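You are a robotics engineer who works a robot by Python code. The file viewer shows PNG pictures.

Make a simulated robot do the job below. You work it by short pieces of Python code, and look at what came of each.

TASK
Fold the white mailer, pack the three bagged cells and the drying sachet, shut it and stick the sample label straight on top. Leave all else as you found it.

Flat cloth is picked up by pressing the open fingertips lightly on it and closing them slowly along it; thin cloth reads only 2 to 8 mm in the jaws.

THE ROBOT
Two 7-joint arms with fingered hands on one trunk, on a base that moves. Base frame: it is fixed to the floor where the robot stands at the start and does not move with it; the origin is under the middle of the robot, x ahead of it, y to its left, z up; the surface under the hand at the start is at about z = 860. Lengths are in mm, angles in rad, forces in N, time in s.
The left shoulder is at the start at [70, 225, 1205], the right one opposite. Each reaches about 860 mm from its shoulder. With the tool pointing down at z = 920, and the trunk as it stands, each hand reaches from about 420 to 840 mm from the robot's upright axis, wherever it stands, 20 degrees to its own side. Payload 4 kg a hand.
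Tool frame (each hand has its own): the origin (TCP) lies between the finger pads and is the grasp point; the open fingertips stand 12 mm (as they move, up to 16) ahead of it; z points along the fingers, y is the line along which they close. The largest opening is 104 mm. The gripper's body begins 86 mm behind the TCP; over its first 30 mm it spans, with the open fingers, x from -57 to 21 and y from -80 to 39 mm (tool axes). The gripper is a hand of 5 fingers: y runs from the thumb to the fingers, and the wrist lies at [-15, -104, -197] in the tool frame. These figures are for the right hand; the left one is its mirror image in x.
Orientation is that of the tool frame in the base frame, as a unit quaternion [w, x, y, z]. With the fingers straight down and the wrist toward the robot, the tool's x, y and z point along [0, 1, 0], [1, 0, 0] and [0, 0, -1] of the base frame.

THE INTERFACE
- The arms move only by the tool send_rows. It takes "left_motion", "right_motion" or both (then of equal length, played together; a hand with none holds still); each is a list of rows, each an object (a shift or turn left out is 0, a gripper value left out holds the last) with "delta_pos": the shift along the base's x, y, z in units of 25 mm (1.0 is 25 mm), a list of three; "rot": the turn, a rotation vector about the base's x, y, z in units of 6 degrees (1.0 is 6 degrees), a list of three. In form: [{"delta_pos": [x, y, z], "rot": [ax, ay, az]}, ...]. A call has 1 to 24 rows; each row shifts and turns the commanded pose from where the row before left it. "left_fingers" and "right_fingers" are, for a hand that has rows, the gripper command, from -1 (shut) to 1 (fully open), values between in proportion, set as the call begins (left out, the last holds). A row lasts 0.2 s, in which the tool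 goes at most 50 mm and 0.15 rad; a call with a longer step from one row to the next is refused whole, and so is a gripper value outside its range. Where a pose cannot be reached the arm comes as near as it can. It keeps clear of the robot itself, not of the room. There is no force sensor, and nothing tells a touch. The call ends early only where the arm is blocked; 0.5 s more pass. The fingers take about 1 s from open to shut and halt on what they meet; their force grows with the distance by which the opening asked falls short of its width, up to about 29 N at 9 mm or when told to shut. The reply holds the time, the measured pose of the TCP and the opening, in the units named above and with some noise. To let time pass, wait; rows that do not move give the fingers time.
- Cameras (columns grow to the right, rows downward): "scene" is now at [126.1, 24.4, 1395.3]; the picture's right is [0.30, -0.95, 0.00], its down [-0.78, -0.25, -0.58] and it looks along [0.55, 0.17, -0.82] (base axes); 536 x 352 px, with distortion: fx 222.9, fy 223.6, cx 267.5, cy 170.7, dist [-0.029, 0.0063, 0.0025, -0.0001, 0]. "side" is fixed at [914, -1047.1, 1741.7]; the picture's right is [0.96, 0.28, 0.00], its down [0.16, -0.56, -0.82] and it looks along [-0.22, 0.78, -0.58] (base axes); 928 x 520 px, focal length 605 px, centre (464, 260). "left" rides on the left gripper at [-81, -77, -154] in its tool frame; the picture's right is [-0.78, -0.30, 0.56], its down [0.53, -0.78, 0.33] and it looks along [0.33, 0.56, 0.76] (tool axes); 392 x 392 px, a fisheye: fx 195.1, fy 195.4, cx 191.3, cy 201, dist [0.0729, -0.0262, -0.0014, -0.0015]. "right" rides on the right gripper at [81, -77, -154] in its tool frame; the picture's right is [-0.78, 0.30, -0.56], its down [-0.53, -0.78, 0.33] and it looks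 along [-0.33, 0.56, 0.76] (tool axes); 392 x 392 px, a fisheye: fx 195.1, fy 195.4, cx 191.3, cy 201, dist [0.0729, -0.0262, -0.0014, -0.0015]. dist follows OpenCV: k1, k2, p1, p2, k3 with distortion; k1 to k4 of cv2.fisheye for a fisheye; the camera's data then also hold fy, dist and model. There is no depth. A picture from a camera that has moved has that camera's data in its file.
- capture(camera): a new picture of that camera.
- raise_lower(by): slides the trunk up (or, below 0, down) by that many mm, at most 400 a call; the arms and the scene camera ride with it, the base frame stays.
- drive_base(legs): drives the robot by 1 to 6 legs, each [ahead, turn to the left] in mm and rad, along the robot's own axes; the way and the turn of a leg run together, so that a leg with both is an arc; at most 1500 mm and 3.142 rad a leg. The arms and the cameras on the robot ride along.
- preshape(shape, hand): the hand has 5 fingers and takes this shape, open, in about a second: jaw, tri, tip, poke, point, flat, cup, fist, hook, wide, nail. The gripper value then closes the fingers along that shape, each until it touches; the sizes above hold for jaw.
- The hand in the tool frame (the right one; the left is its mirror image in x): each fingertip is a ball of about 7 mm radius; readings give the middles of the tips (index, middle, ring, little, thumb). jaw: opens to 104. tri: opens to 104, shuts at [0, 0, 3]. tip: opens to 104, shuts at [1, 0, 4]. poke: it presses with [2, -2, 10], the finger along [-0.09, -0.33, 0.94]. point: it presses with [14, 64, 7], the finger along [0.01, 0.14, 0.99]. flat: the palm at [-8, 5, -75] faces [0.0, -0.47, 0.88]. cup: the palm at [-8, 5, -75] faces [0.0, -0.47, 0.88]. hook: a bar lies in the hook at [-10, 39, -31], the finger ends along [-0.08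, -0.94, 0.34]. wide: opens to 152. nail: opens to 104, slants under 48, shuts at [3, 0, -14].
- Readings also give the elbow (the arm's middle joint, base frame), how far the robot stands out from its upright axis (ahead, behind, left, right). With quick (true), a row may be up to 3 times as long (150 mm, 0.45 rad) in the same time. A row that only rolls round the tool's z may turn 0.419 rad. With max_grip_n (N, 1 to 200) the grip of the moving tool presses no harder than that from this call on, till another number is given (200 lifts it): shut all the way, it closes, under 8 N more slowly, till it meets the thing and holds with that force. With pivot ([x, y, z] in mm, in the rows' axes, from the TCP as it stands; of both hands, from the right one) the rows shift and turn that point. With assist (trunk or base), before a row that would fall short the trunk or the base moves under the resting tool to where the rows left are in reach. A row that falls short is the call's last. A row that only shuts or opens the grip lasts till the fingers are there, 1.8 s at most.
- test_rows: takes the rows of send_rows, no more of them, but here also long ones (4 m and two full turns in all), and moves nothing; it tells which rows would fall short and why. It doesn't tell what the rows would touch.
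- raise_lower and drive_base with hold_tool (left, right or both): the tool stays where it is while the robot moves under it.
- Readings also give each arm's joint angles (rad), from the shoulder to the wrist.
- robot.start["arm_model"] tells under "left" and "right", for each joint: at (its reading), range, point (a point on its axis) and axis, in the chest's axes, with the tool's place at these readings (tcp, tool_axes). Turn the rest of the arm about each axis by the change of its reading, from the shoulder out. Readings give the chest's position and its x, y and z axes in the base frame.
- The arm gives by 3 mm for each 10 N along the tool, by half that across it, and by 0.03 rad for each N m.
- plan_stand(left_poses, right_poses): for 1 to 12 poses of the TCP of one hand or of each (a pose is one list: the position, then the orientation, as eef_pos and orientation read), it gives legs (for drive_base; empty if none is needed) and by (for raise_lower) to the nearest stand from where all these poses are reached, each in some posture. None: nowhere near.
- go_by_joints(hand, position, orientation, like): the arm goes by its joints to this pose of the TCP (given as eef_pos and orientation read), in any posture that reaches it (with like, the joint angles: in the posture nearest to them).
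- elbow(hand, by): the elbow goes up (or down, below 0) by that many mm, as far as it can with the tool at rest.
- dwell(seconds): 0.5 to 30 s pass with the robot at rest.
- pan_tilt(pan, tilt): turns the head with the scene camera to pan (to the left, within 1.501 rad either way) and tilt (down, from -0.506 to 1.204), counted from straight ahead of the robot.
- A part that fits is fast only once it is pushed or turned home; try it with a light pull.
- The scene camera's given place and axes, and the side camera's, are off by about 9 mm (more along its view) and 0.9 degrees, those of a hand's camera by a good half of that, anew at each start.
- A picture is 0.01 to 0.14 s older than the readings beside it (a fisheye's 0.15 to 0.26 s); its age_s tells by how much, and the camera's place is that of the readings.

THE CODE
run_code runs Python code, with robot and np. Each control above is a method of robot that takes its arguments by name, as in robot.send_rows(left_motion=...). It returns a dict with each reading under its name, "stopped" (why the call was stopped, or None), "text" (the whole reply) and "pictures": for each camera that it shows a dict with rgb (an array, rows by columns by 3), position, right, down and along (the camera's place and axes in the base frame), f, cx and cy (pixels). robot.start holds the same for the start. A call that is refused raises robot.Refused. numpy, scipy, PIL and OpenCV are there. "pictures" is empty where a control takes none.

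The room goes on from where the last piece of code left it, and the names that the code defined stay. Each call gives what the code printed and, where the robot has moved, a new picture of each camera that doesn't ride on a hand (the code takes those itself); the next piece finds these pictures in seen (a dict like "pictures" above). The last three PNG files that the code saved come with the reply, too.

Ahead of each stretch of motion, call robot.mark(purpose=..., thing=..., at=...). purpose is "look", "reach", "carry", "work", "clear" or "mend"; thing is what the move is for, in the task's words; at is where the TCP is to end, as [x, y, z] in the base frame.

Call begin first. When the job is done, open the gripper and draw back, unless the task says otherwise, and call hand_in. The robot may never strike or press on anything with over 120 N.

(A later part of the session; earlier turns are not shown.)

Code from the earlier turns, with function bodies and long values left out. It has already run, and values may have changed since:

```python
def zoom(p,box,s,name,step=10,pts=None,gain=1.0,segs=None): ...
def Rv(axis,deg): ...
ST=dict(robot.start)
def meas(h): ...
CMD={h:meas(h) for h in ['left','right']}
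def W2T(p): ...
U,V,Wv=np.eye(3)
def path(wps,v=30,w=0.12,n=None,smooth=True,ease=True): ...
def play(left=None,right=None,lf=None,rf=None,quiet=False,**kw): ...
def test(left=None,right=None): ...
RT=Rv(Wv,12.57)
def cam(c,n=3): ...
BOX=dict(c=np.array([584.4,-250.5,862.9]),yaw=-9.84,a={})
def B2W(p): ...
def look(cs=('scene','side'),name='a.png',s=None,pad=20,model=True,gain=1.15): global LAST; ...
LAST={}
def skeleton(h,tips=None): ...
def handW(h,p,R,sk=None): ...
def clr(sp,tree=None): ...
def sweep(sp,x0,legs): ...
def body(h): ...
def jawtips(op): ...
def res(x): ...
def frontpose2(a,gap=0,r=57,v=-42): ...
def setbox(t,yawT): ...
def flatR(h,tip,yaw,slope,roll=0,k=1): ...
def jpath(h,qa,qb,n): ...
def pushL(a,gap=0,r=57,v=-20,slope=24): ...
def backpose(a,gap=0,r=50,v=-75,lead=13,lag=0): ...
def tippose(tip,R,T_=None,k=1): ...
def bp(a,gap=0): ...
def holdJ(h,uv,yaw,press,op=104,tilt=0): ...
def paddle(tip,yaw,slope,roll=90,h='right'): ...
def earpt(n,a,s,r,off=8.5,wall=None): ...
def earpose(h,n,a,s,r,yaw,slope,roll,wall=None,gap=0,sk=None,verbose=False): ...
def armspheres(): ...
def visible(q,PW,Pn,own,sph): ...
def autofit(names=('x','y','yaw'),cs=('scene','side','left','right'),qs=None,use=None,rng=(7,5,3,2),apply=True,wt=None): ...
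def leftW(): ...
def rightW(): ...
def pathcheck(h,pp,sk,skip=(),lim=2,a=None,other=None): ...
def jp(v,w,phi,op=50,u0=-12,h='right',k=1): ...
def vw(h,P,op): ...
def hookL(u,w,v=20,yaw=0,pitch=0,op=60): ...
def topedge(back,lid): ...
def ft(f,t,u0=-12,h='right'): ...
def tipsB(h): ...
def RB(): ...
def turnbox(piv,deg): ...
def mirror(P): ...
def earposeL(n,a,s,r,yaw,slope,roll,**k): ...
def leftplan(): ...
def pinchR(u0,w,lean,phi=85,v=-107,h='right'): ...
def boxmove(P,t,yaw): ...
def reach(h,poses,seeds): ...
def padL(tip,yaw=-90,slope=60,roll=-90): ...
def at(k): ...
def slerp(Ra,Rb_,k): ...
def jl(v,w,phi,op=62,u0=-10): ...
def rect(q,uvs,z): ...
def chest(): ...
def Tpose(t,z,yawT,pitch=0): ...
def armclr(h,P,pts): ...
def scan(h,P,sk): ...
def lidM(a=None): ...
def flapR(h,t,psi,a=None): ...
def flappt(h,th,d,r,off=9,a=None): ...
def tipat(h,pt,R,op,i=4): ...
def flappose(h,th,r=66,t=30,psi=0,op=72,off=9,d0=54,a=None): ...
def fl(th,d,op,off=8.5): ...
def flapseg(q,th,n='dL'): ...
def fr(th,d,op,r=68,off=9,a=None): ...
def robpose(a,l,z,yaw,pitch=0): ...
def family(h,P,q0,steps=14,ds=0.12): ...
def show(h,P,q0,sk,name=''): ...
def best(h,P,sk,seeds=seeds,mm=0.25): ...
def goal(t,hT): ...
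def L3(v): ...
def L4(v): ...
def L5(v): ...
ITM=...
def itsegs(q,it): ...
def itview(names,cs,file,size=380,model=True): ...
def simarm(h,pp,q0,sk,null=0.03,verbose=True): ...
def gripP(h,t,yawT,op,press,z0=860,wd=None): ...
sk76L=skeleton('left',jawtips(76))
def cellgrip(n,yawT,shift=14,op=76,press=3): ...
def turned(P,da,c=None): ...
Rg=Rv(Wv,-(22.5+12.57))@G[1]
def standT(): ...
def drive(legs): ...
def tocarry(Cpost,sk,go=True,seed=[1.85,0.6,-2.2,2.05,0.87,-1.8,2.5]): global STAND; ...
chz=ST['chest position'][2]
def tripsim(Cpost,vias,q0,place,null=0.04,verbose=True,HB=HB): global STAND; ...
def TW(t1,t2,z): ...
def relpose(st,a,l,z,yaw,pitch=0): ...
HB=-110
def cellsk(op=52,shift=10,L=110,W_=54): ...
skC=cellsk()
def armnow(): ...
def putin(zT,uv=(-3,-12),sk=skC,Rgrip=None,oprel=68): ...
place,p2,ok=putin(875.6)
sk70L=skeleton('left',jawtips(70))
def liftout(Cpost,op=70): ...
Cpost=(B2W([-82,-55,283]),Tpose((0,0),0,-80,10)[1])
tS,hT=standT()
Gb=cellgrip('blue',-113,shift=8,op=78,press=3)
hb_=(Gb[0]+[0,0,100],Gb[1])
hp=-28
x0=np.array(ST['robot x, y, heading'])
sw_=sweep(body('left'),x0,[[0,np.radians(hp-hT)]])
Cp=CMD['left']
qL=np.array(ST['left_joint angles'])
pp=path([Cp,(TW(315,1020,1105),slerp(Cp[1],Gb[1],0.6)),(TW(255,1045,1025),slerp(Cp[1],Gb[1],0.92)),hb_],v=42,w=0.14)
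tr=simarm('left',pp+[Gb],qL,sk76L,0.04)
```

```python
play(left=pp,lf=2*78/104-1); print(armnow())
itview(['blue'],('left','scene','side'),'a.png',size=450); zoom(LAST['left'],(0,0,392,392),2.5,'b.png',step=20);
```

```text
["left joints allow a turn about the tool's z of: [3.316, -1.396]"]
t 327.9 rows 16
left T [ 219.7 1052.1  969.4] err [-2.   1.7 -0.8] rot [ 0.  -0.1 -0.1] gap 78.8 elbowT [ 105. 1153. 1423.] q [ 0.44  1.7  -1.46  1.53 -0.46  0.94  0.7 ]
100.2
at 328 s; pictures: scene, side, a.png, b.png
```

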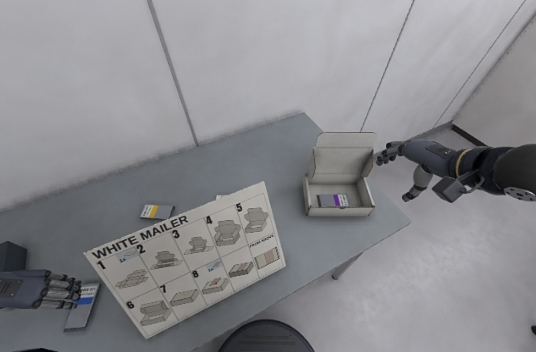

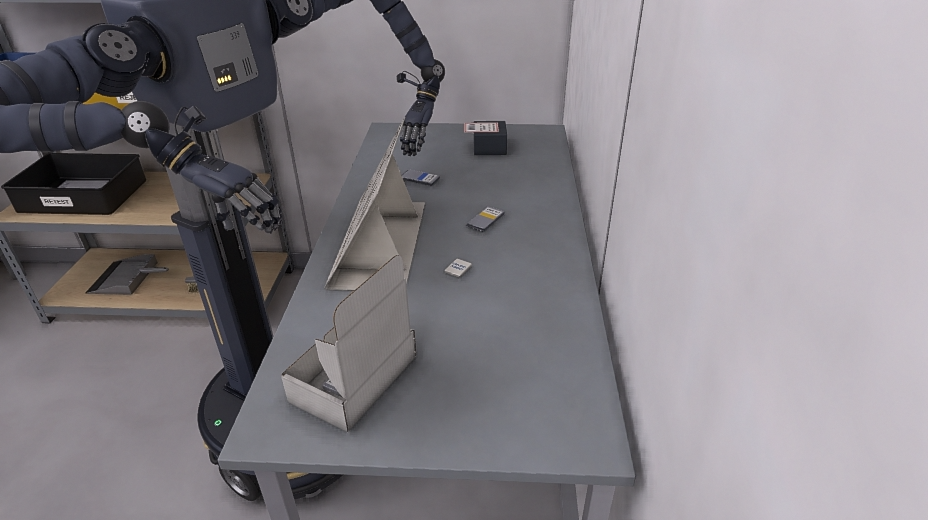

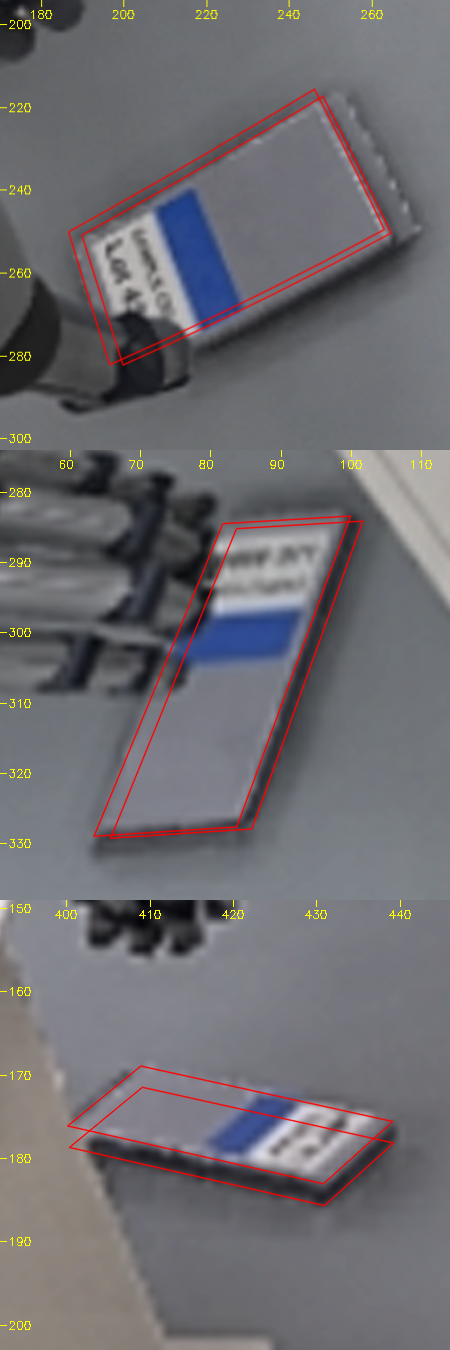

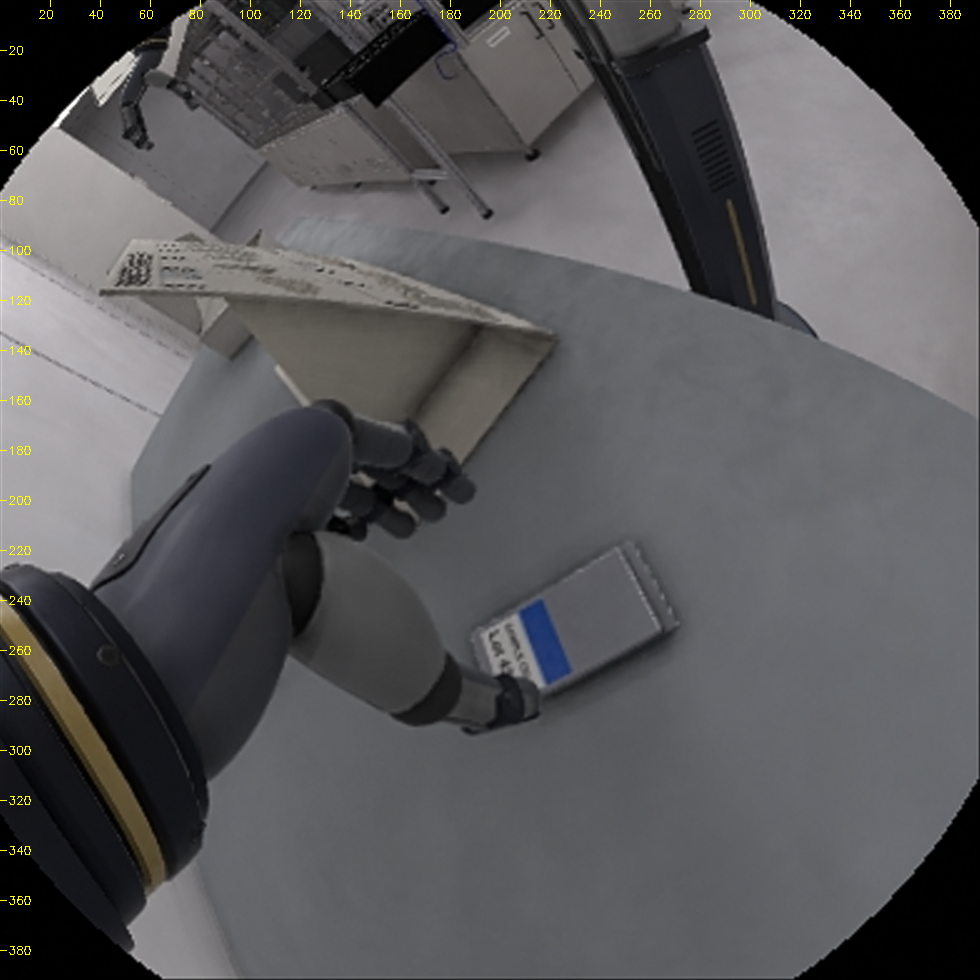

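```python
ITM['blue'][0]-=1; ITM['blue'][1]+=3.5
def pick(G,op=78,force=12,rng=(44,62),lift=100,thing='bagged cell',to=None):
    pp=path([CMD['left'],(G[0]+[0,0,40],G[1]),(G[0]+[0,0,8],G[1])],v=30)+path([(G[0]+[0,0,8],G[1]),G],n=2)
    play(left=pp,lf=2*op/104-1)
    p,R=meas('left'); zs=(np.array(ST['left_fingertips'])@R.T+p)[:,2]; print(zs.round(1),'clr',armnow())
    dz=0.8 if zs[[0,1,4]].mean()<869 else -(zs[[0,1,4]].mean()-868.3)
    play(left=[(G[0]+[0,0,dz],G[1])]*4,lf=-1,max_grip_n=force); zg=meas('left')[0][2]
    print(np.array(ST['left_fingertips']).tolist())
    if rng[0]<ST['left_finger_gap']<rng[1]:
        robot.mark(purpose='carry',thing=thing,at=[float(x) for x in (place[0] if to is None else to)])
        play(left=path([CMD['left'],(G[0]+[0,0,12],G[1])],n=2,ease=False)+path([(G[0]+[0,0,12],G[1]),(G[0]+[0,0,lift],G[1])],v=32,ease=False))
    return zg
Gb=cellgrip('blue',-113,shift=8,op=78,press=3)
zg=pick(Gb); print(zg)
q=cam('left'); zoom(q,(80,120,300,340),4,'b.png',step=20,gain=1.2);
```

```text
["left joints allow a turn about the tool's z of: [3.142, -2.269]"]
t 329.8 rows 7
left T [ 221.6 1053.2  872. ] err [ 0.9 -0.7  1.8] rot [-0.1 -0.1 -0. ] gap 78.8 elbowT [ 131. 1135. 1340.] q [ 0.36  1.42 -1.51  1.23 -0.37  0.92  0.55]
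[869.2 868.4 871.5 886.8 868. ] clr 89.7
["left joints allow a turn about the tool's z of: [3.142, -2.269]"]
t 331.9 rows 4
left T [ 220.5 1053.9  873.1] err [-0.2 -0.   2.1] rot [-0.1 -0.1 -0. ] gap 50.4 elbowT [ 129. 1134. 1344.] q [ 0.36  1.42 -1.51  1.23 -0.37  0.92  0.55]
[[-6.4, 32.1, 4.4], [10.7, 33.1, 3.9], [28.2, 31.7, -0.1], [42.8, 30.1, -12.4], [-0.5, -33.8, 3.5]]
["left joints allow a turn about the tool's z of: [3.316, -1.396]"]
t 333.5 rows 5
left T [ 223.1 1055.4  972. ] err [2.4 1.5 1.8] rot [-0.1 -0.1 -0. ] gap 50.0 elbowT [ 104. 1154. 1425.] q [ 0.41  1.7  -1.44  1.52 -0.45  0.95  0.7 ]
873.1
at 333 s; pictures: scene, side, b.png
```

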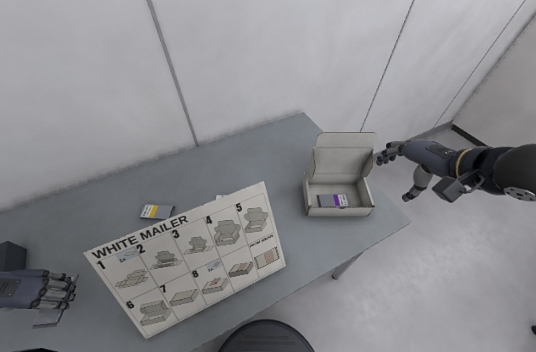

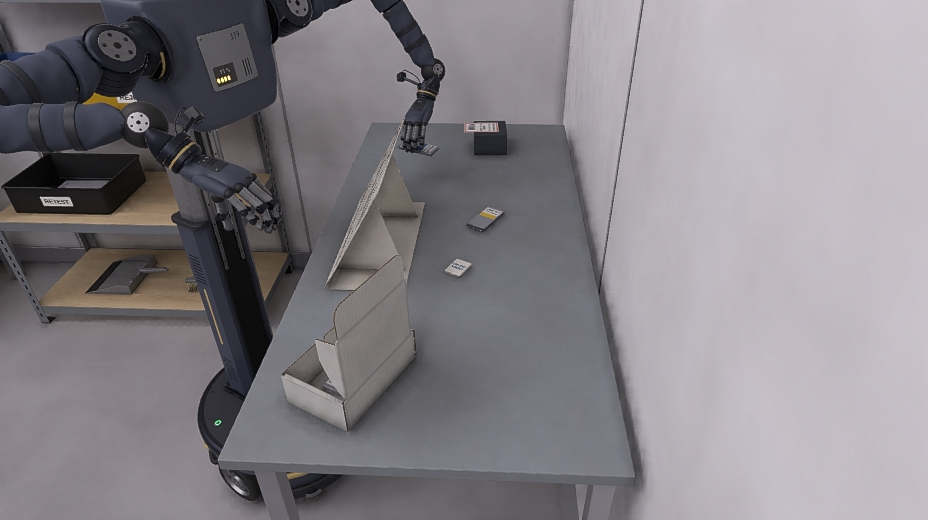

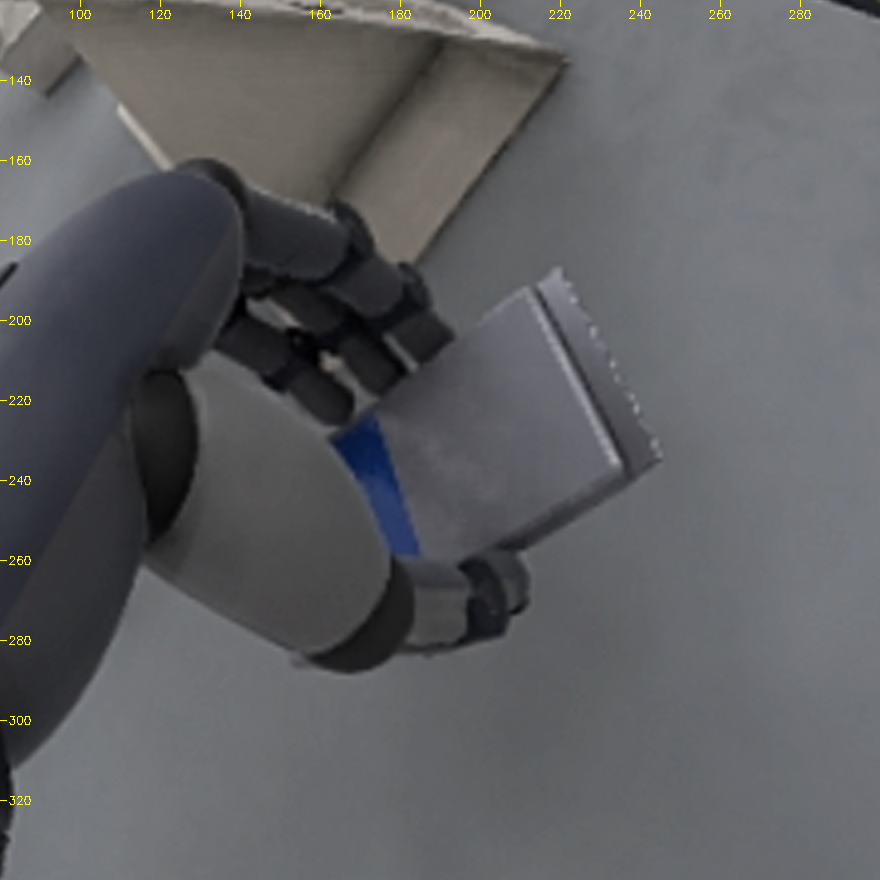

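```python
tS,hT=standT(); qL=np.array(ST['left_joint angles'])
Cpost=(B2W([-82,-52,285]),Tpose((0,0),0,-80,10)[1]); Cpre=turned(Cpost,hT-HB); P0=CMD['left']
p1=path([P0,(TW(258,1052,1030),slerp(P0[1],Cpre[1],0.1)),(TW(320,1025,1110),slerp(P0[1],Cpre[1],0.42)),Cpre],v=42,w=0.14)
tr=simarm('left',p1,qL,skC,0.04); r=test(left=p1)
def carryturn(p1,sk=skC,mingap=44):
    ok=play(left=p1); tS,hT=standT()
    sp=np.vstack([body('left'),handW('left',*meas('left'),sk)]); sw_=sweep(sp,np.array(ST['robot x, y, heading']),[[0,np.radians(HB-hT)]]); print(sw_)
    if ok and sw_[0]>45 and ST['left_finger_gap']>mingap: return drive([[0,np.radians(HB-hT)]])
    return False
if 'every row' in r['text'] and carryturn(p1):
    place,p2,ok=putin(zg+3+9,uv=(-6,-10))
    if ok: play(left=p2); print(armnow())
look(('scene','side'),'a.png',model=False); look(('left',),'b.png',s=2.5,model=False)
```

```text
rows 16 err 0.0 margin 0.09 armclr 155.5 @ 15 handclr 77.6 @ 15 end q [ 0.62  1.93 -1.16  2.42  0.37 -0.91  1.75] elbow [  57. 1162. 1488.]
every row is in reach
left fingertips at the last pose, as now bent (base frame): [[469.0, 439.0, 1149.0], [464.0, 455.0, 1149.0], [459.0, 470.0, 1153.0], [450.0, 484.0, 1165.0], [405.0, 426.0, 1139.0]]
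["left joints allow a turn about the tool's z of: [5.934, -1.571]"]
t 337.2 rows 16
left T [ 332.   928.5 1147.1] err [ 0.5 -0.1  0.6] rot [-0.1 -0.1 -0.1] gap 48.2 elbowT [  62. 1155. 1504.] q [ 0.53  1.95 -1.1   2.43  0.34 -0.89  1.81]
(77.9, 4, array([-206.,  689.]), -27)
drive None (array([-209.774,  691.324]), np.float64(-110.88955764444927)) t 341.0
rows 14 err 0.0 margin 0.1 armclr 122.2 @ 13 handclr 199.4 @ 13 end q [ 0.36  1.3  -1.26  1.69  0.44 -1.19  2.4 ] elbow [ 254.  394. 1309.]
pathcheck 14 []
["left joints allow a turn about the tool's z of: [1.222, -1.92]"]
t 344.0 rows 14
left T [187.2 190.2 889.8] err [-0.1 -1.3  4.7] rot [-0.1 -0.8 -0.1] gap 48.2 elbowT [ 254.  393. 1309.] q [ 0.38  1.3  -1.27  1.7   0.43 -1.21  2.4 ]
123.7
scene box (0, 179, 146, 336) scale 5.096
side box (259, 235, 433, 451) scale 3.704
left box (0, 0, 392, 392) scale 2.5
at 344 s; pictures: scene, side, a.png, b.png
```

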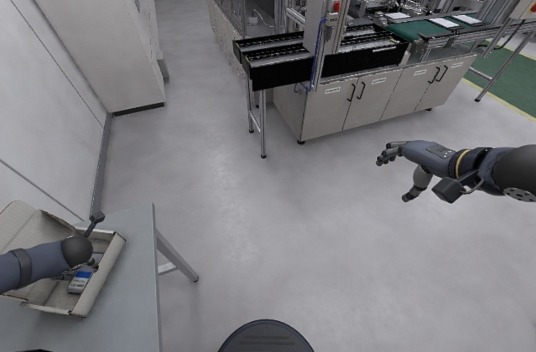

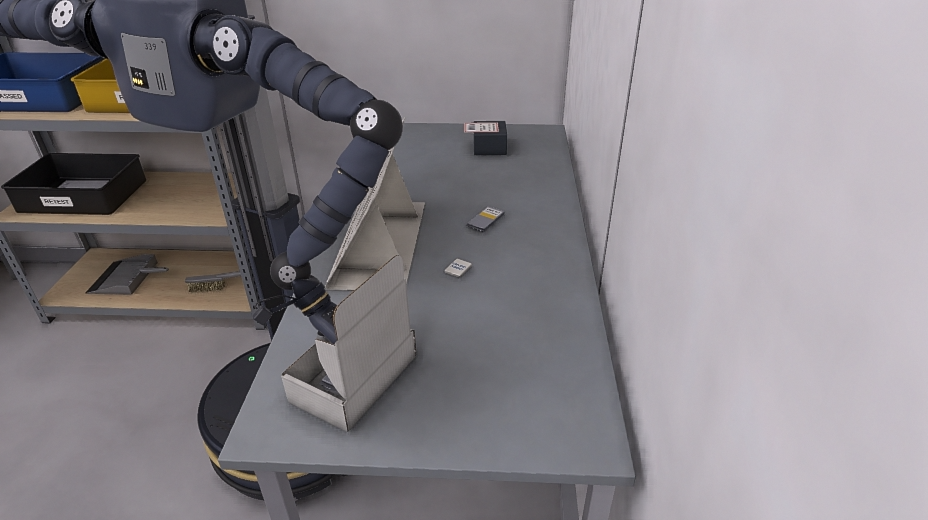

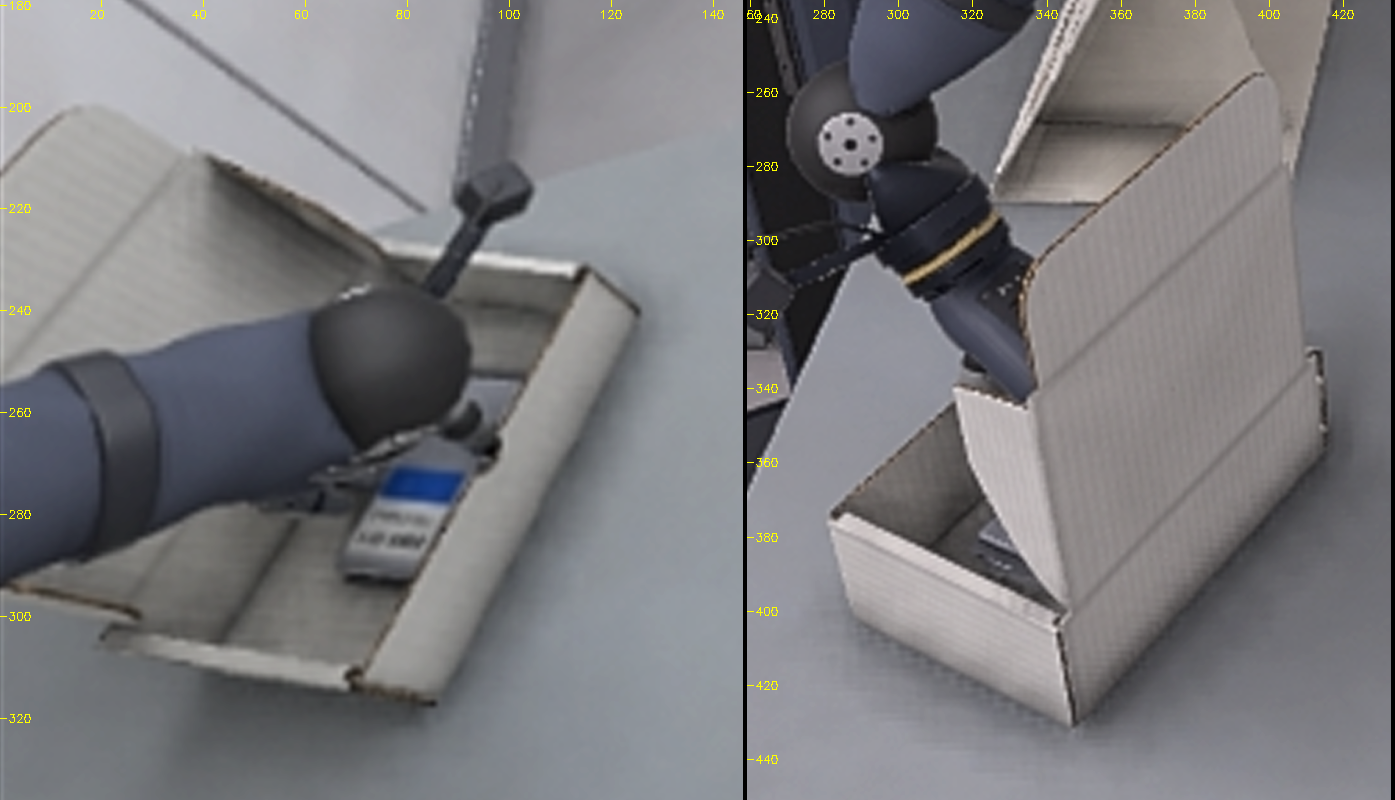

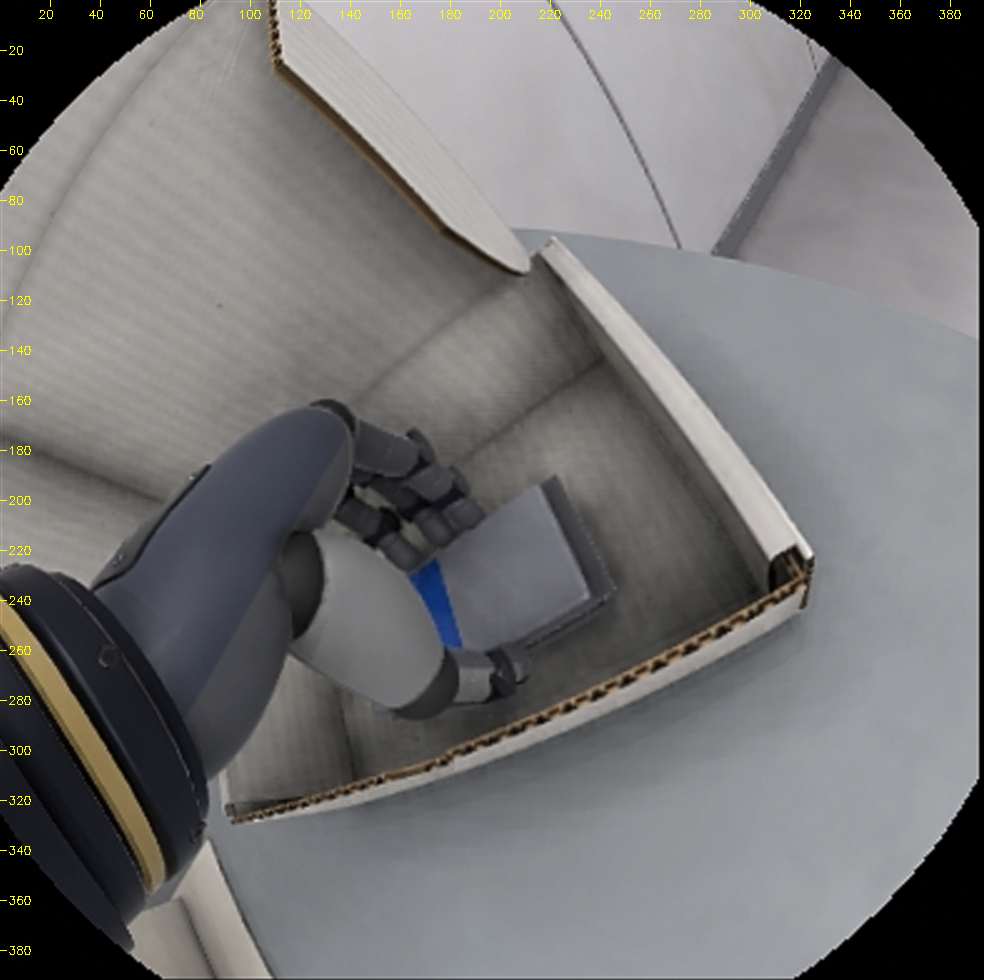

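```python
def liftout(Cpost,op=70,dz=0):
    p0,R0=CMD['left']; p0=p0+[0,0,dz]; ov=(p0+RB()@[-14,-4,0],Rv(RB()@V,-3)@Rv(Wv,-6)@R0); ov[0][2]=1010
    pp=[(p0,R0),(p0,R0)]+path([(p0,R0),(p0+[0,0,45],R0),ov,Cpost],v=40,w=0.13)
    ok=pathcheck('left',pp,skeleton('left',jawtips(op)),lim=8,skip=('base','TABLE')); simarm('left',pp,np.array(ST['left_joint angles']),sk70L,0.04)
    if ok:
        robot.mark(purpose='clear',thing='white mailer',at=[float(x) for x in Cpost[0]])
        play(left=pp,lf=2*op/104-1); print('clr',armnow())
Cpost=(B2W([-78,-52,283]),Tpose((0,0),0,-72,10)[1])
liftout(Cpost,dz=3)
look(('left',),'b.png',s=2.5,model=False)
tS,hT=standT(); qL=np.array(ST['left_joint angles'])
for hp in (-45,-55,-65,-75):
  for yw,sh in ((-30,8),(-38,0)):
    Gy=cellgrip('yellow',yw,shift=sh,op=78,press=3); hy=(Gy[0]+[0,0,100],Gy[1])
    Cp=turned(CMD['left'],hp-hT); STAND=(tS[0],tS[1],hp,chz)
    pp=path([Cp,((Cp[0]+hy[0])/2+RT@[20,15,15],slerp(Cp[1],Gy[1],0.6)),hy,Gy],v=42,w=0.13)
    print(hp,yw,W2T(Cp[0]).round(),end=' '); simarm('left',pp,qL,sk76L,0.04)
STAND=None
```

```text
pathcheck 12 []
rows 12 err 0.0 margin 0.09 armclr 122.6 @ 1 handclr 199.8 @ 0 end q [ 0.49  1.92 -1.07  2.43  0.37 -1.02  1.9 ] elbow [ 284.  469. 1497.]
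["left joints allow a turn about the tool's z of: [6.109, -1.571]"]
t 346.9 rows 12
left T [ 104.2  186.3 1144.1] err [ 0.   0.8 -0.4] rot [ 0.1 -0.1 -0.2] gap 69.4 elbowT [ 291.  473. 1488.] q [ 0.56  1.91 -1.12  2.44  0.38 -1.04  1.87]
clr 232.2
left box (0, 0, 392, 392) scale 2.5
-45 -30 [ 380.  770. 1145.] rows 8 err 0.0 margin 0.16 armclr 58.0 @ 7 handclr 77.4 @ 4 end q [ 0.32  1.36 -1.29  1.52 -0.18 -0.31  1.9 ] elbow [ 247. 1003. 1321.]
-45 -38 [ 380.  770. 1145.] rows 9 err 0.0 margin 0.15 armclr 67.6 @ 8 handclr 77.8 @ 5 end q [ 0.25  1.37 -1.21  1.45 -0.38 -0.16  1.97] elbow [ 244. 1007. 1322.]
-55 -30 [ 385.  666. 1145.] rows 9 err 0.0 margin 0.13 armclr 78.7 @ 8 handclr 77.4 @ 5 end q [ 0.8   1.48 -2.09  1.54 -0.76 -0.45  2.77] elbow [ 297.  929. 1364.]
-55 -38 [ 385.  666. 1145.] rows 9 err 15.1 margin 0.03 armclr 88.0 @ 8 handclr 77.6 @ 5 end q [ 0.89  1.48 -2.21  1.47 -1.12 -0.41  2.97] elbow [ 298.  928. 1365.]
-65 -30 [ 372.  563. 1145.] rows 11 err 257.5 margin 0.03 armclr 69.0 @ 10 handclr 77.4 @ 7 end q [ 1.67  1.94 -2.54  1.6  -0.88 -0.33  2.64] elbow [ 261.  951. 1376.]
-65 -38 [ 372.  563. 1145.] rows 11 err 200.0 margin 0.03 armclr 53.5 @ 10 handclr 77.7 @ 7 end q [ 1.91  2.18 -2.54  1.5  -0.52 -0.02  1.89] elbow [ 206.  988. 1329.]
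-75 -30 [ 341.  464. 1145.] rows 13 err 133.7 margin 0.03 armclr 37.4 @ 12 handclr 77.1 @ 8 end q [ 1.84  2.39 -2.54  1.49 -0.45 -0.07  1.89] elbow [ 194.  955. 1324.]
-75 -38 [ 341.  464. 1145.] rows 14 err 85.5 margin 0.03 armclr 35.0 @ 13 handclr 77.5 @ 9 end q [ 1.91  2.44 -2.54  1.39 -0.71  0.12  1.96] elbow [ 181.  957. 1306.]
at 347 s; pictures: scene, side, b.png
```

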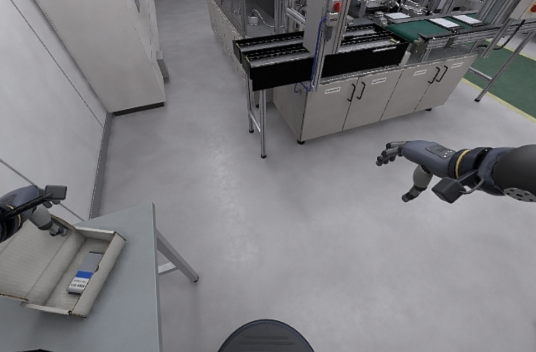

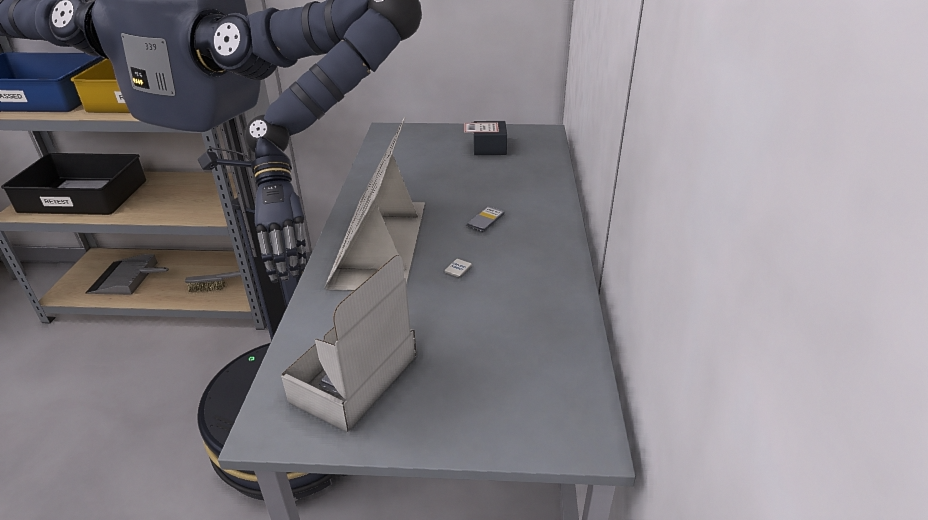

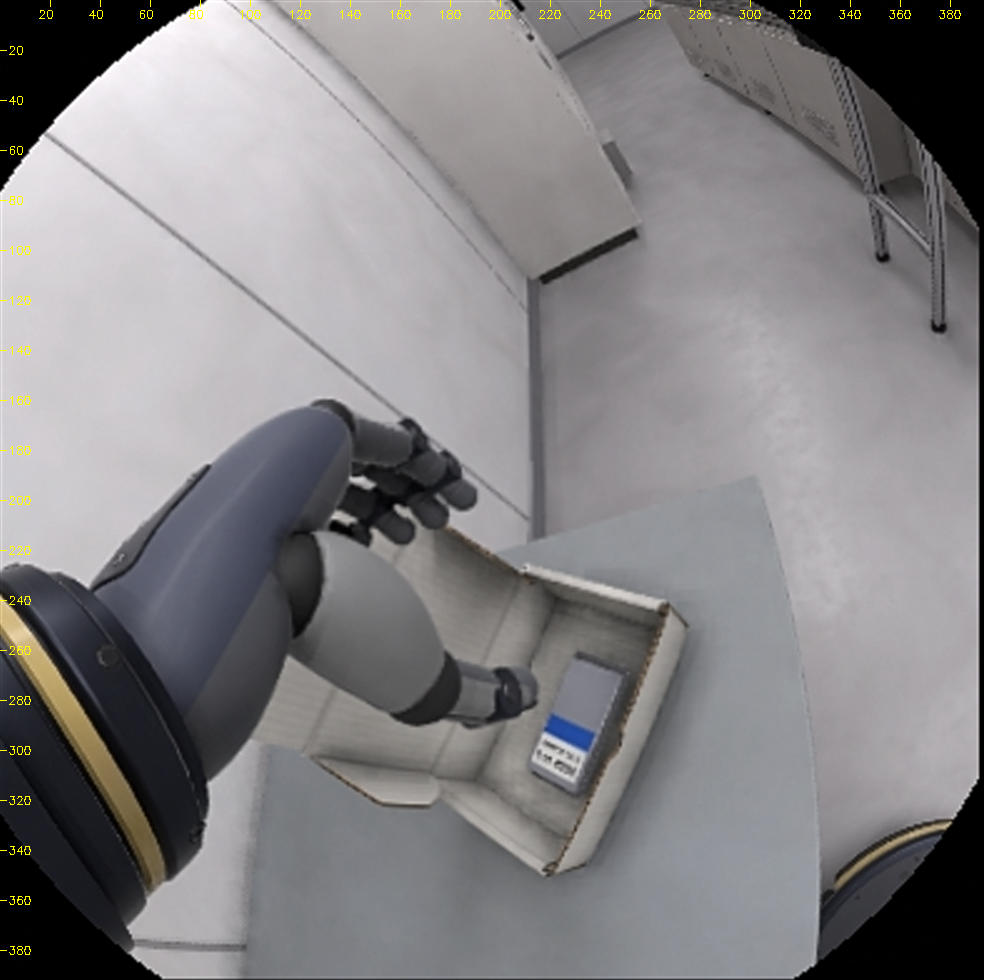

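```python
hp=-48; Gy=cellgrip('yellow',-36,shift=2,op=82,press=3); hy=(Gy[0]+[0,0,100],Gy[1])
robot.mark(purpose='reach',thing='bagged cell',at=[float(x) for x in Gy[0]])
x0=np.array(ST['robot x, y, heading']); sw_=sweep(body('left'),x0,[[0,np.radians(hp-hT)]]); print(sw_)
if sw_[0]>45: drive([[0,np.radians(hp-hT)]])
Cp=CMD['left']; qL=np.array(ST['left_joint angles'])
pp=path([Cp,((Cp[0]+hy[0])/2+RT@[22,10,15],slerp(Cp[1],Gy[1],0.6)),hy],v=42,w=0.13)
tr=simarm('left',pp+path([hy,Gy],v=30),qL,sk76L,0.04); print(np.array([x[0] for x in tr]).round(2)); r=test(left=pp+[Gy])
if 'every row' in r['text'] and min(armclr('left',P,x[3]) for P,x in zip(pp,tr))>55:
    play(left=pp,lf=2*82/104-1); print(armnow())
    itview(['yellow','sachet'],('left','side'),'a.png',size=500); zoom(LAST['left'],(0,0,392,392),2.5,'b.png',step=20);
    simarm('left',path([hy,Gy],v=30),np.array(ST['left_joint angles']),sk76L,0.04)
```

```text
(69.9, 4, array([-210.,  691.]), -81)
drive None (array([-206.368,  691.896]), np.float64(-46.43180569223165)) t 350.2
rows 11 err 0.0 margin 0.15 armclr 69.2 @ 10 handclr 77.2 @ 5 end q [ 0.34  1.39 -1.37  1.47 -0.56 -0.22  2.24] elbow [ 257.  994. 1333.]
[[ 0.54  1.93 -1.16  2.36  0.35 -0.9   1.83]
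 [ 0.51  1.92 -1.2   2.2   0.32 -0.66  1.75]
 [ 0.47  1.87 -1.23  2.07  0.28 -0.48  1.67]
 [ 0.46  1.79 -1.29  1.96  0.2  -0.37  1.66]
 [ 0.47  1.7  -1.36  1.83  0.09 -0.27  1.68]
 [ 0.47  1.65 -1.39  1.76  0.02 -0.22  1.71]
 [ 0.49  1.62 -1.42  1.73 -0.06 -0.22  1.79]
 [ 0.49  1.55 -1.46  1.66 -0.23 -0.23  1.94]
 [ 0.45  1.49 -1.45  1.59 -0.38 -0.23  2.09]
 [ 0.39  1.42 -1.41  1.52 -0.51 -0.23  2.2 ]
 [ 0.34  1.39 -1.37  1.47 -0.56 -0.22  2.24]]
every row is in reach
left fingertips at the last pose, as now bent (base frame): [[607.0, 311.0, 867.0], [614.0, 327.0, 867.0], [620.0, 341.0, 871.0], [628.0, 354.0, 884.0], [531.0, 350.0, 867.0]]
["left joints allow a turn about the tool's z of: [5.585, -2.793]"]
t 351.9 rows 6
left T [440.  800.5 971.8] err [-0.3  0.2  1.9] rot [0.1 0.3 0. ] gap 81.0 elbowT [ 245. 1021. 1413.] q [ 0.46  1.65 -1.37  1.76  0.06 -0.22  1.67]
78.0
rows 5 err 0.0 margin 0.77 armclr 69.3 @ 4 handclr 77.8 @ 0 end q [ 0.34  1.39 -1.37  1.48 -0.56 -0.22  2.24] elbow [ 257.  995. 1332.]
at 352 s; pictures: scene, side, a.png, b.png
```

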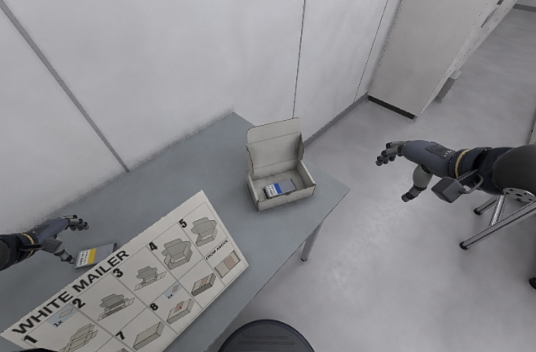

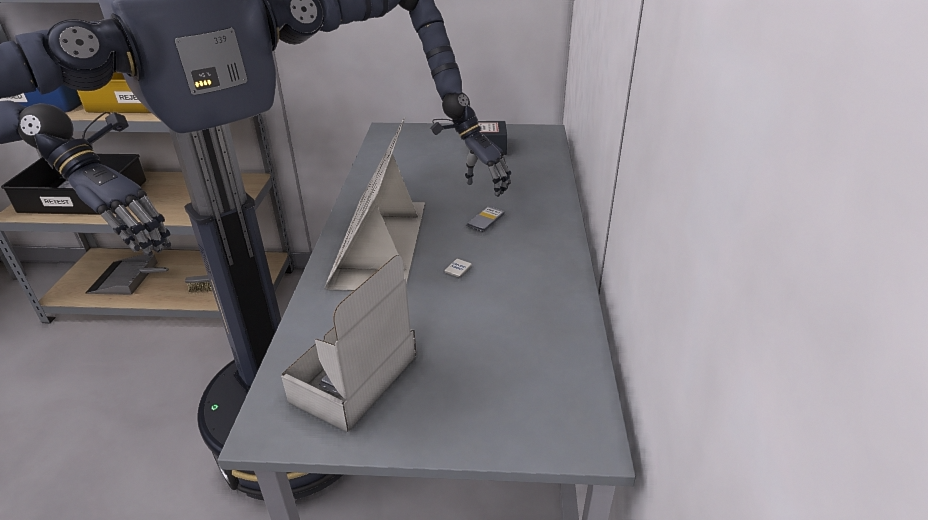

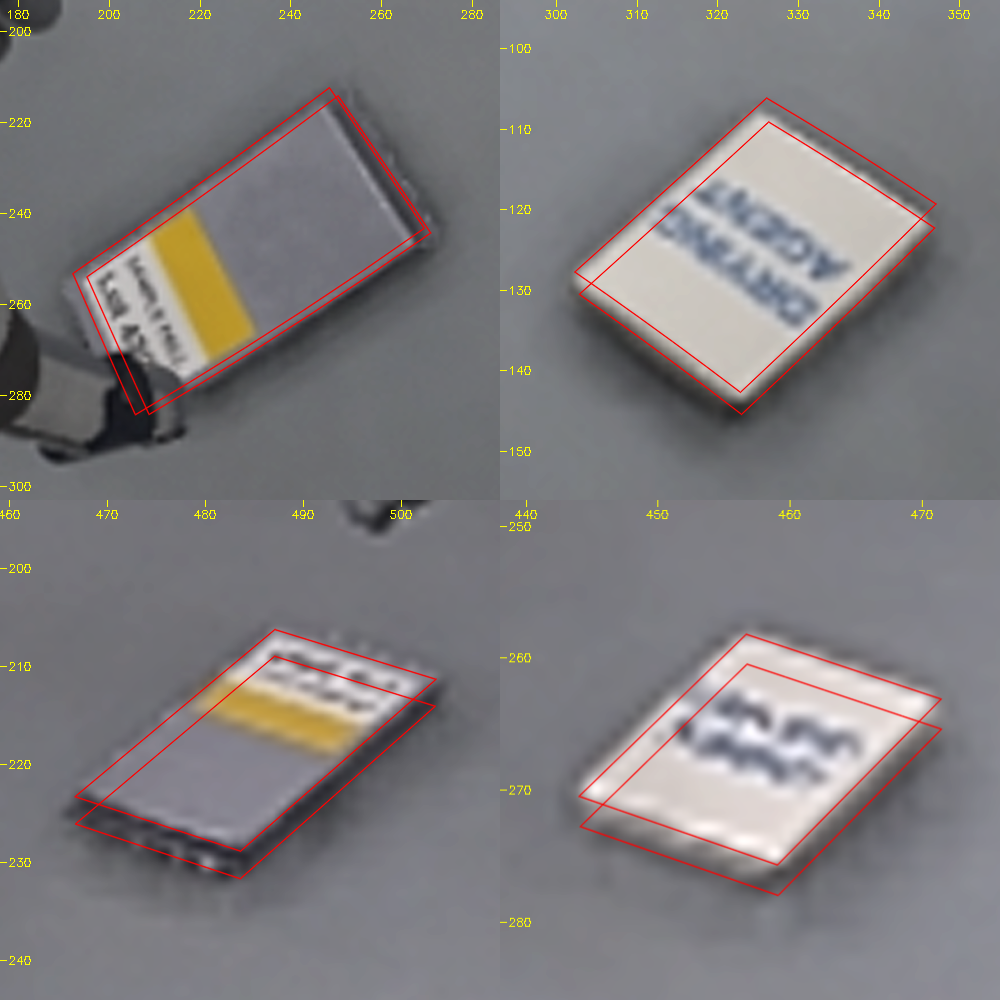

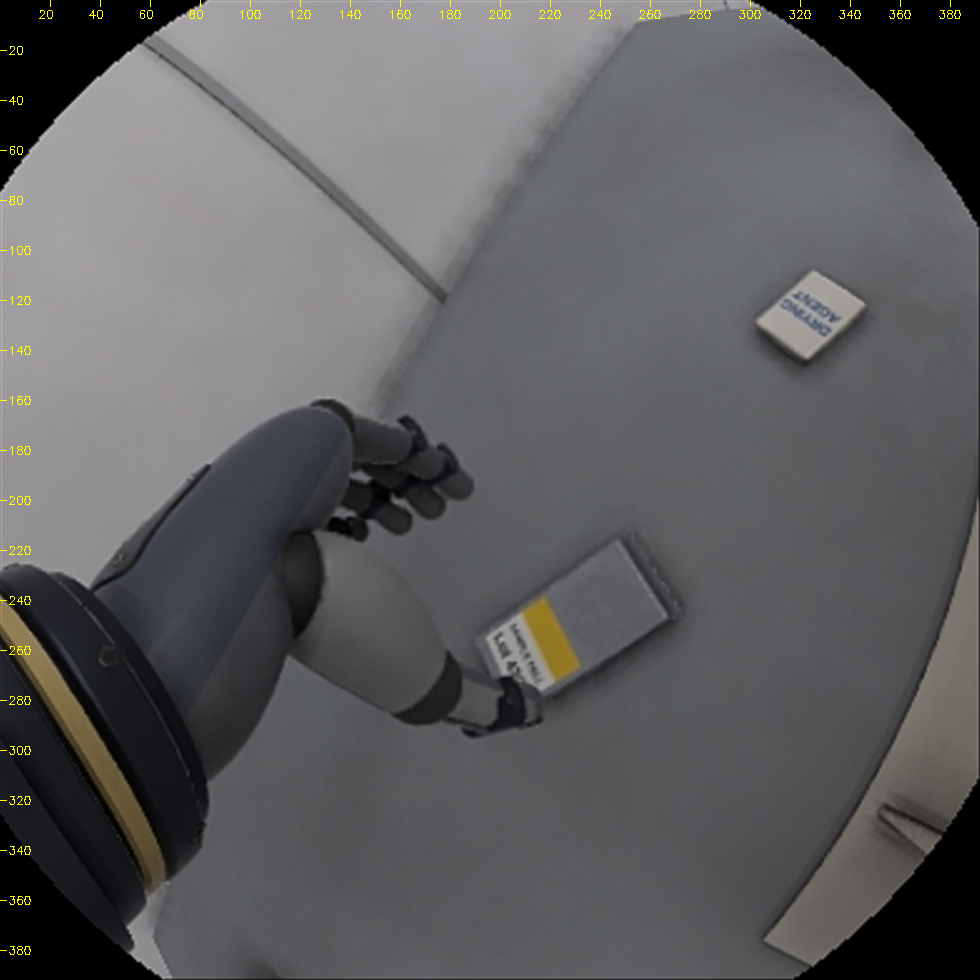

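```python
ITM['yellow'][0]-=1
Gy=cellgrip('yellow',-33,shift=2,op=80,press=3)
zg=pick(Gy,op=80); print(zg)
q=cam('left'); zoom(q,(80,120,300,340),4,'c.png',step=20,gain=1.2)
if ST['left_finger_gap']>44 and CMD['left'][0][2]>950:
    tS,hT=standT(); qL=np.array(ST['left_joint angles'])
    Cpost=(B2W([-80,-52,285]),Tpose((0,0),0,-74,10)[1]); Cpre=turned(Cpost,hT-HB); P0=CMD['left']
    p1=path([P0,((P0[0]+Cpre[0])/2+RT@[22,10,15],slerp(P0[1],Cpre[1],0.4)),Cpre],v=42,w=0.14)
    tr=simarm('left',p1,qL,skC,0.04); r=test(left=p1)
    if 'every row' in r['text'] and carryturn(p1):
        place,p2,ok=putin(zg+3+2*11.5,uv=(-6,-5),sk=cellsk(shift=4))
        if ok: play(left=p2); print(armnow())
look(('scene','side'),'a.png',model=False); look(('left',),'b.png',s=2.5,model=False)
```

```text
["left joints allow a turn about the tool's z of: [0.0, -2.967]"]
t 353.9 rows 7
left T [440.4 798.8 872.3] err [ 0.9 -1.4  2.3] rot [-0.   0.2 -0.1] gap 79.0 elbowT [ 256.  995. 1331.] q [ 0.36  1.39 -1.38  1.5  -0.42 -0.26  2.15]
[868.9 869.3 871.7 885.3 869.4] clr 67.1
["left joints allow a turn about the tool's z of: [0.0, -2.967]"]
t 355.2 rows 4
left T [437.8 799.5 872. ] err [-1.7 -0.7  2.9] rot [ 0.   0.4 -0.2] gap 53.6 elbowT [ 260.  994. 1334.] q [ 0.36  1.39 -1.39  1.5  -0.41 -0.26  2.14]
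[[-6.8, 28.7, 3.8], [10.6, 32.5, 3.2], [26.5, 28.0, 0.9], [42.9, 43.2, -13.2], [-0.3, -40.3, 3.2]]
["left joints allow a turn about the tool's z of: [5.76, -2.618]"]
t 356.8 rows 5
left T [439.6 797.1 968.2] err [ 0.1 -3.  -1.8] rot [ 0.2  0.  -0. ] gap 49.7 elbowT [ 245. 1021. 1409.] q [ 0.48  1.64 -1.39  1.78  0.07 -0.28  1.7 ]
872.0
rows 6 err 0.0 margin 0.08 armclr 105.7 @ 0 handclr 78.6 @ 0 end q [ 0.61  1.89 -1.14  2.43  0.39 -1.03  1.81] elbow [ 207. 1046. 1481.]
every row is in reach
left fingertips at the last pose, as now bent (base frame): [[558.0, 261.0, 1148.0], [557.0, 277.0, 1148.0], [555.0, 293.0, 1151.0], [565.0, 310.0, 1165.0], [492.0, 264.0, 1137.0]]
["left joints allow a turn about the tool's z of: [6.109, -1.571]"]
t 358.4 rows 6
left T [ 384.1  745.1 1148.6] err [0.3 1.7 2.1] rot [-0.1  0.4  0.2] gap 49.0 elbowT [ 203. 1045. 1480.] q [ 0.66  1.89 -1.18  2.43  0.4  -1.03  1.79]
(77.3, 4, array([-206.,  692.]), -80)
drive None (array([-211.174,  690.099]), np.float64(-109.68634627467455)) t 361.6
rows 12 err 0.0 margin 0.1 armclr 124.3 @ 11 handclr 196.7 @ 11 end q [ 0.45  1.32 -1.34  1.73  0.45 -1.21  2.4 ] elbow [ 261.  399. 1319.]
pathcheck 12 []
["left joints allow a turn about the tool's z of: [1.222, -1.396]"]
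t 364.3 rows 12
left T [190.6 196.7 898.6] err [1.1 0.8 0.6] rot [ 0.3 -0.2 -0. ] gap 47.8 elbowT [ 261.  395. 1319.] q [ 0.47  1.32 -1.36  1.73  0.45 -1.21  2.4 ]
126.5
scene box (0, 176, 150, 333) scale 5.096
side box (259, 235, 433, 451) scale 3.704
left box (0, 0, 392, 392) scale 2.5
at 364 s; pictures: scene, side, c.png, a.png, b.png
```

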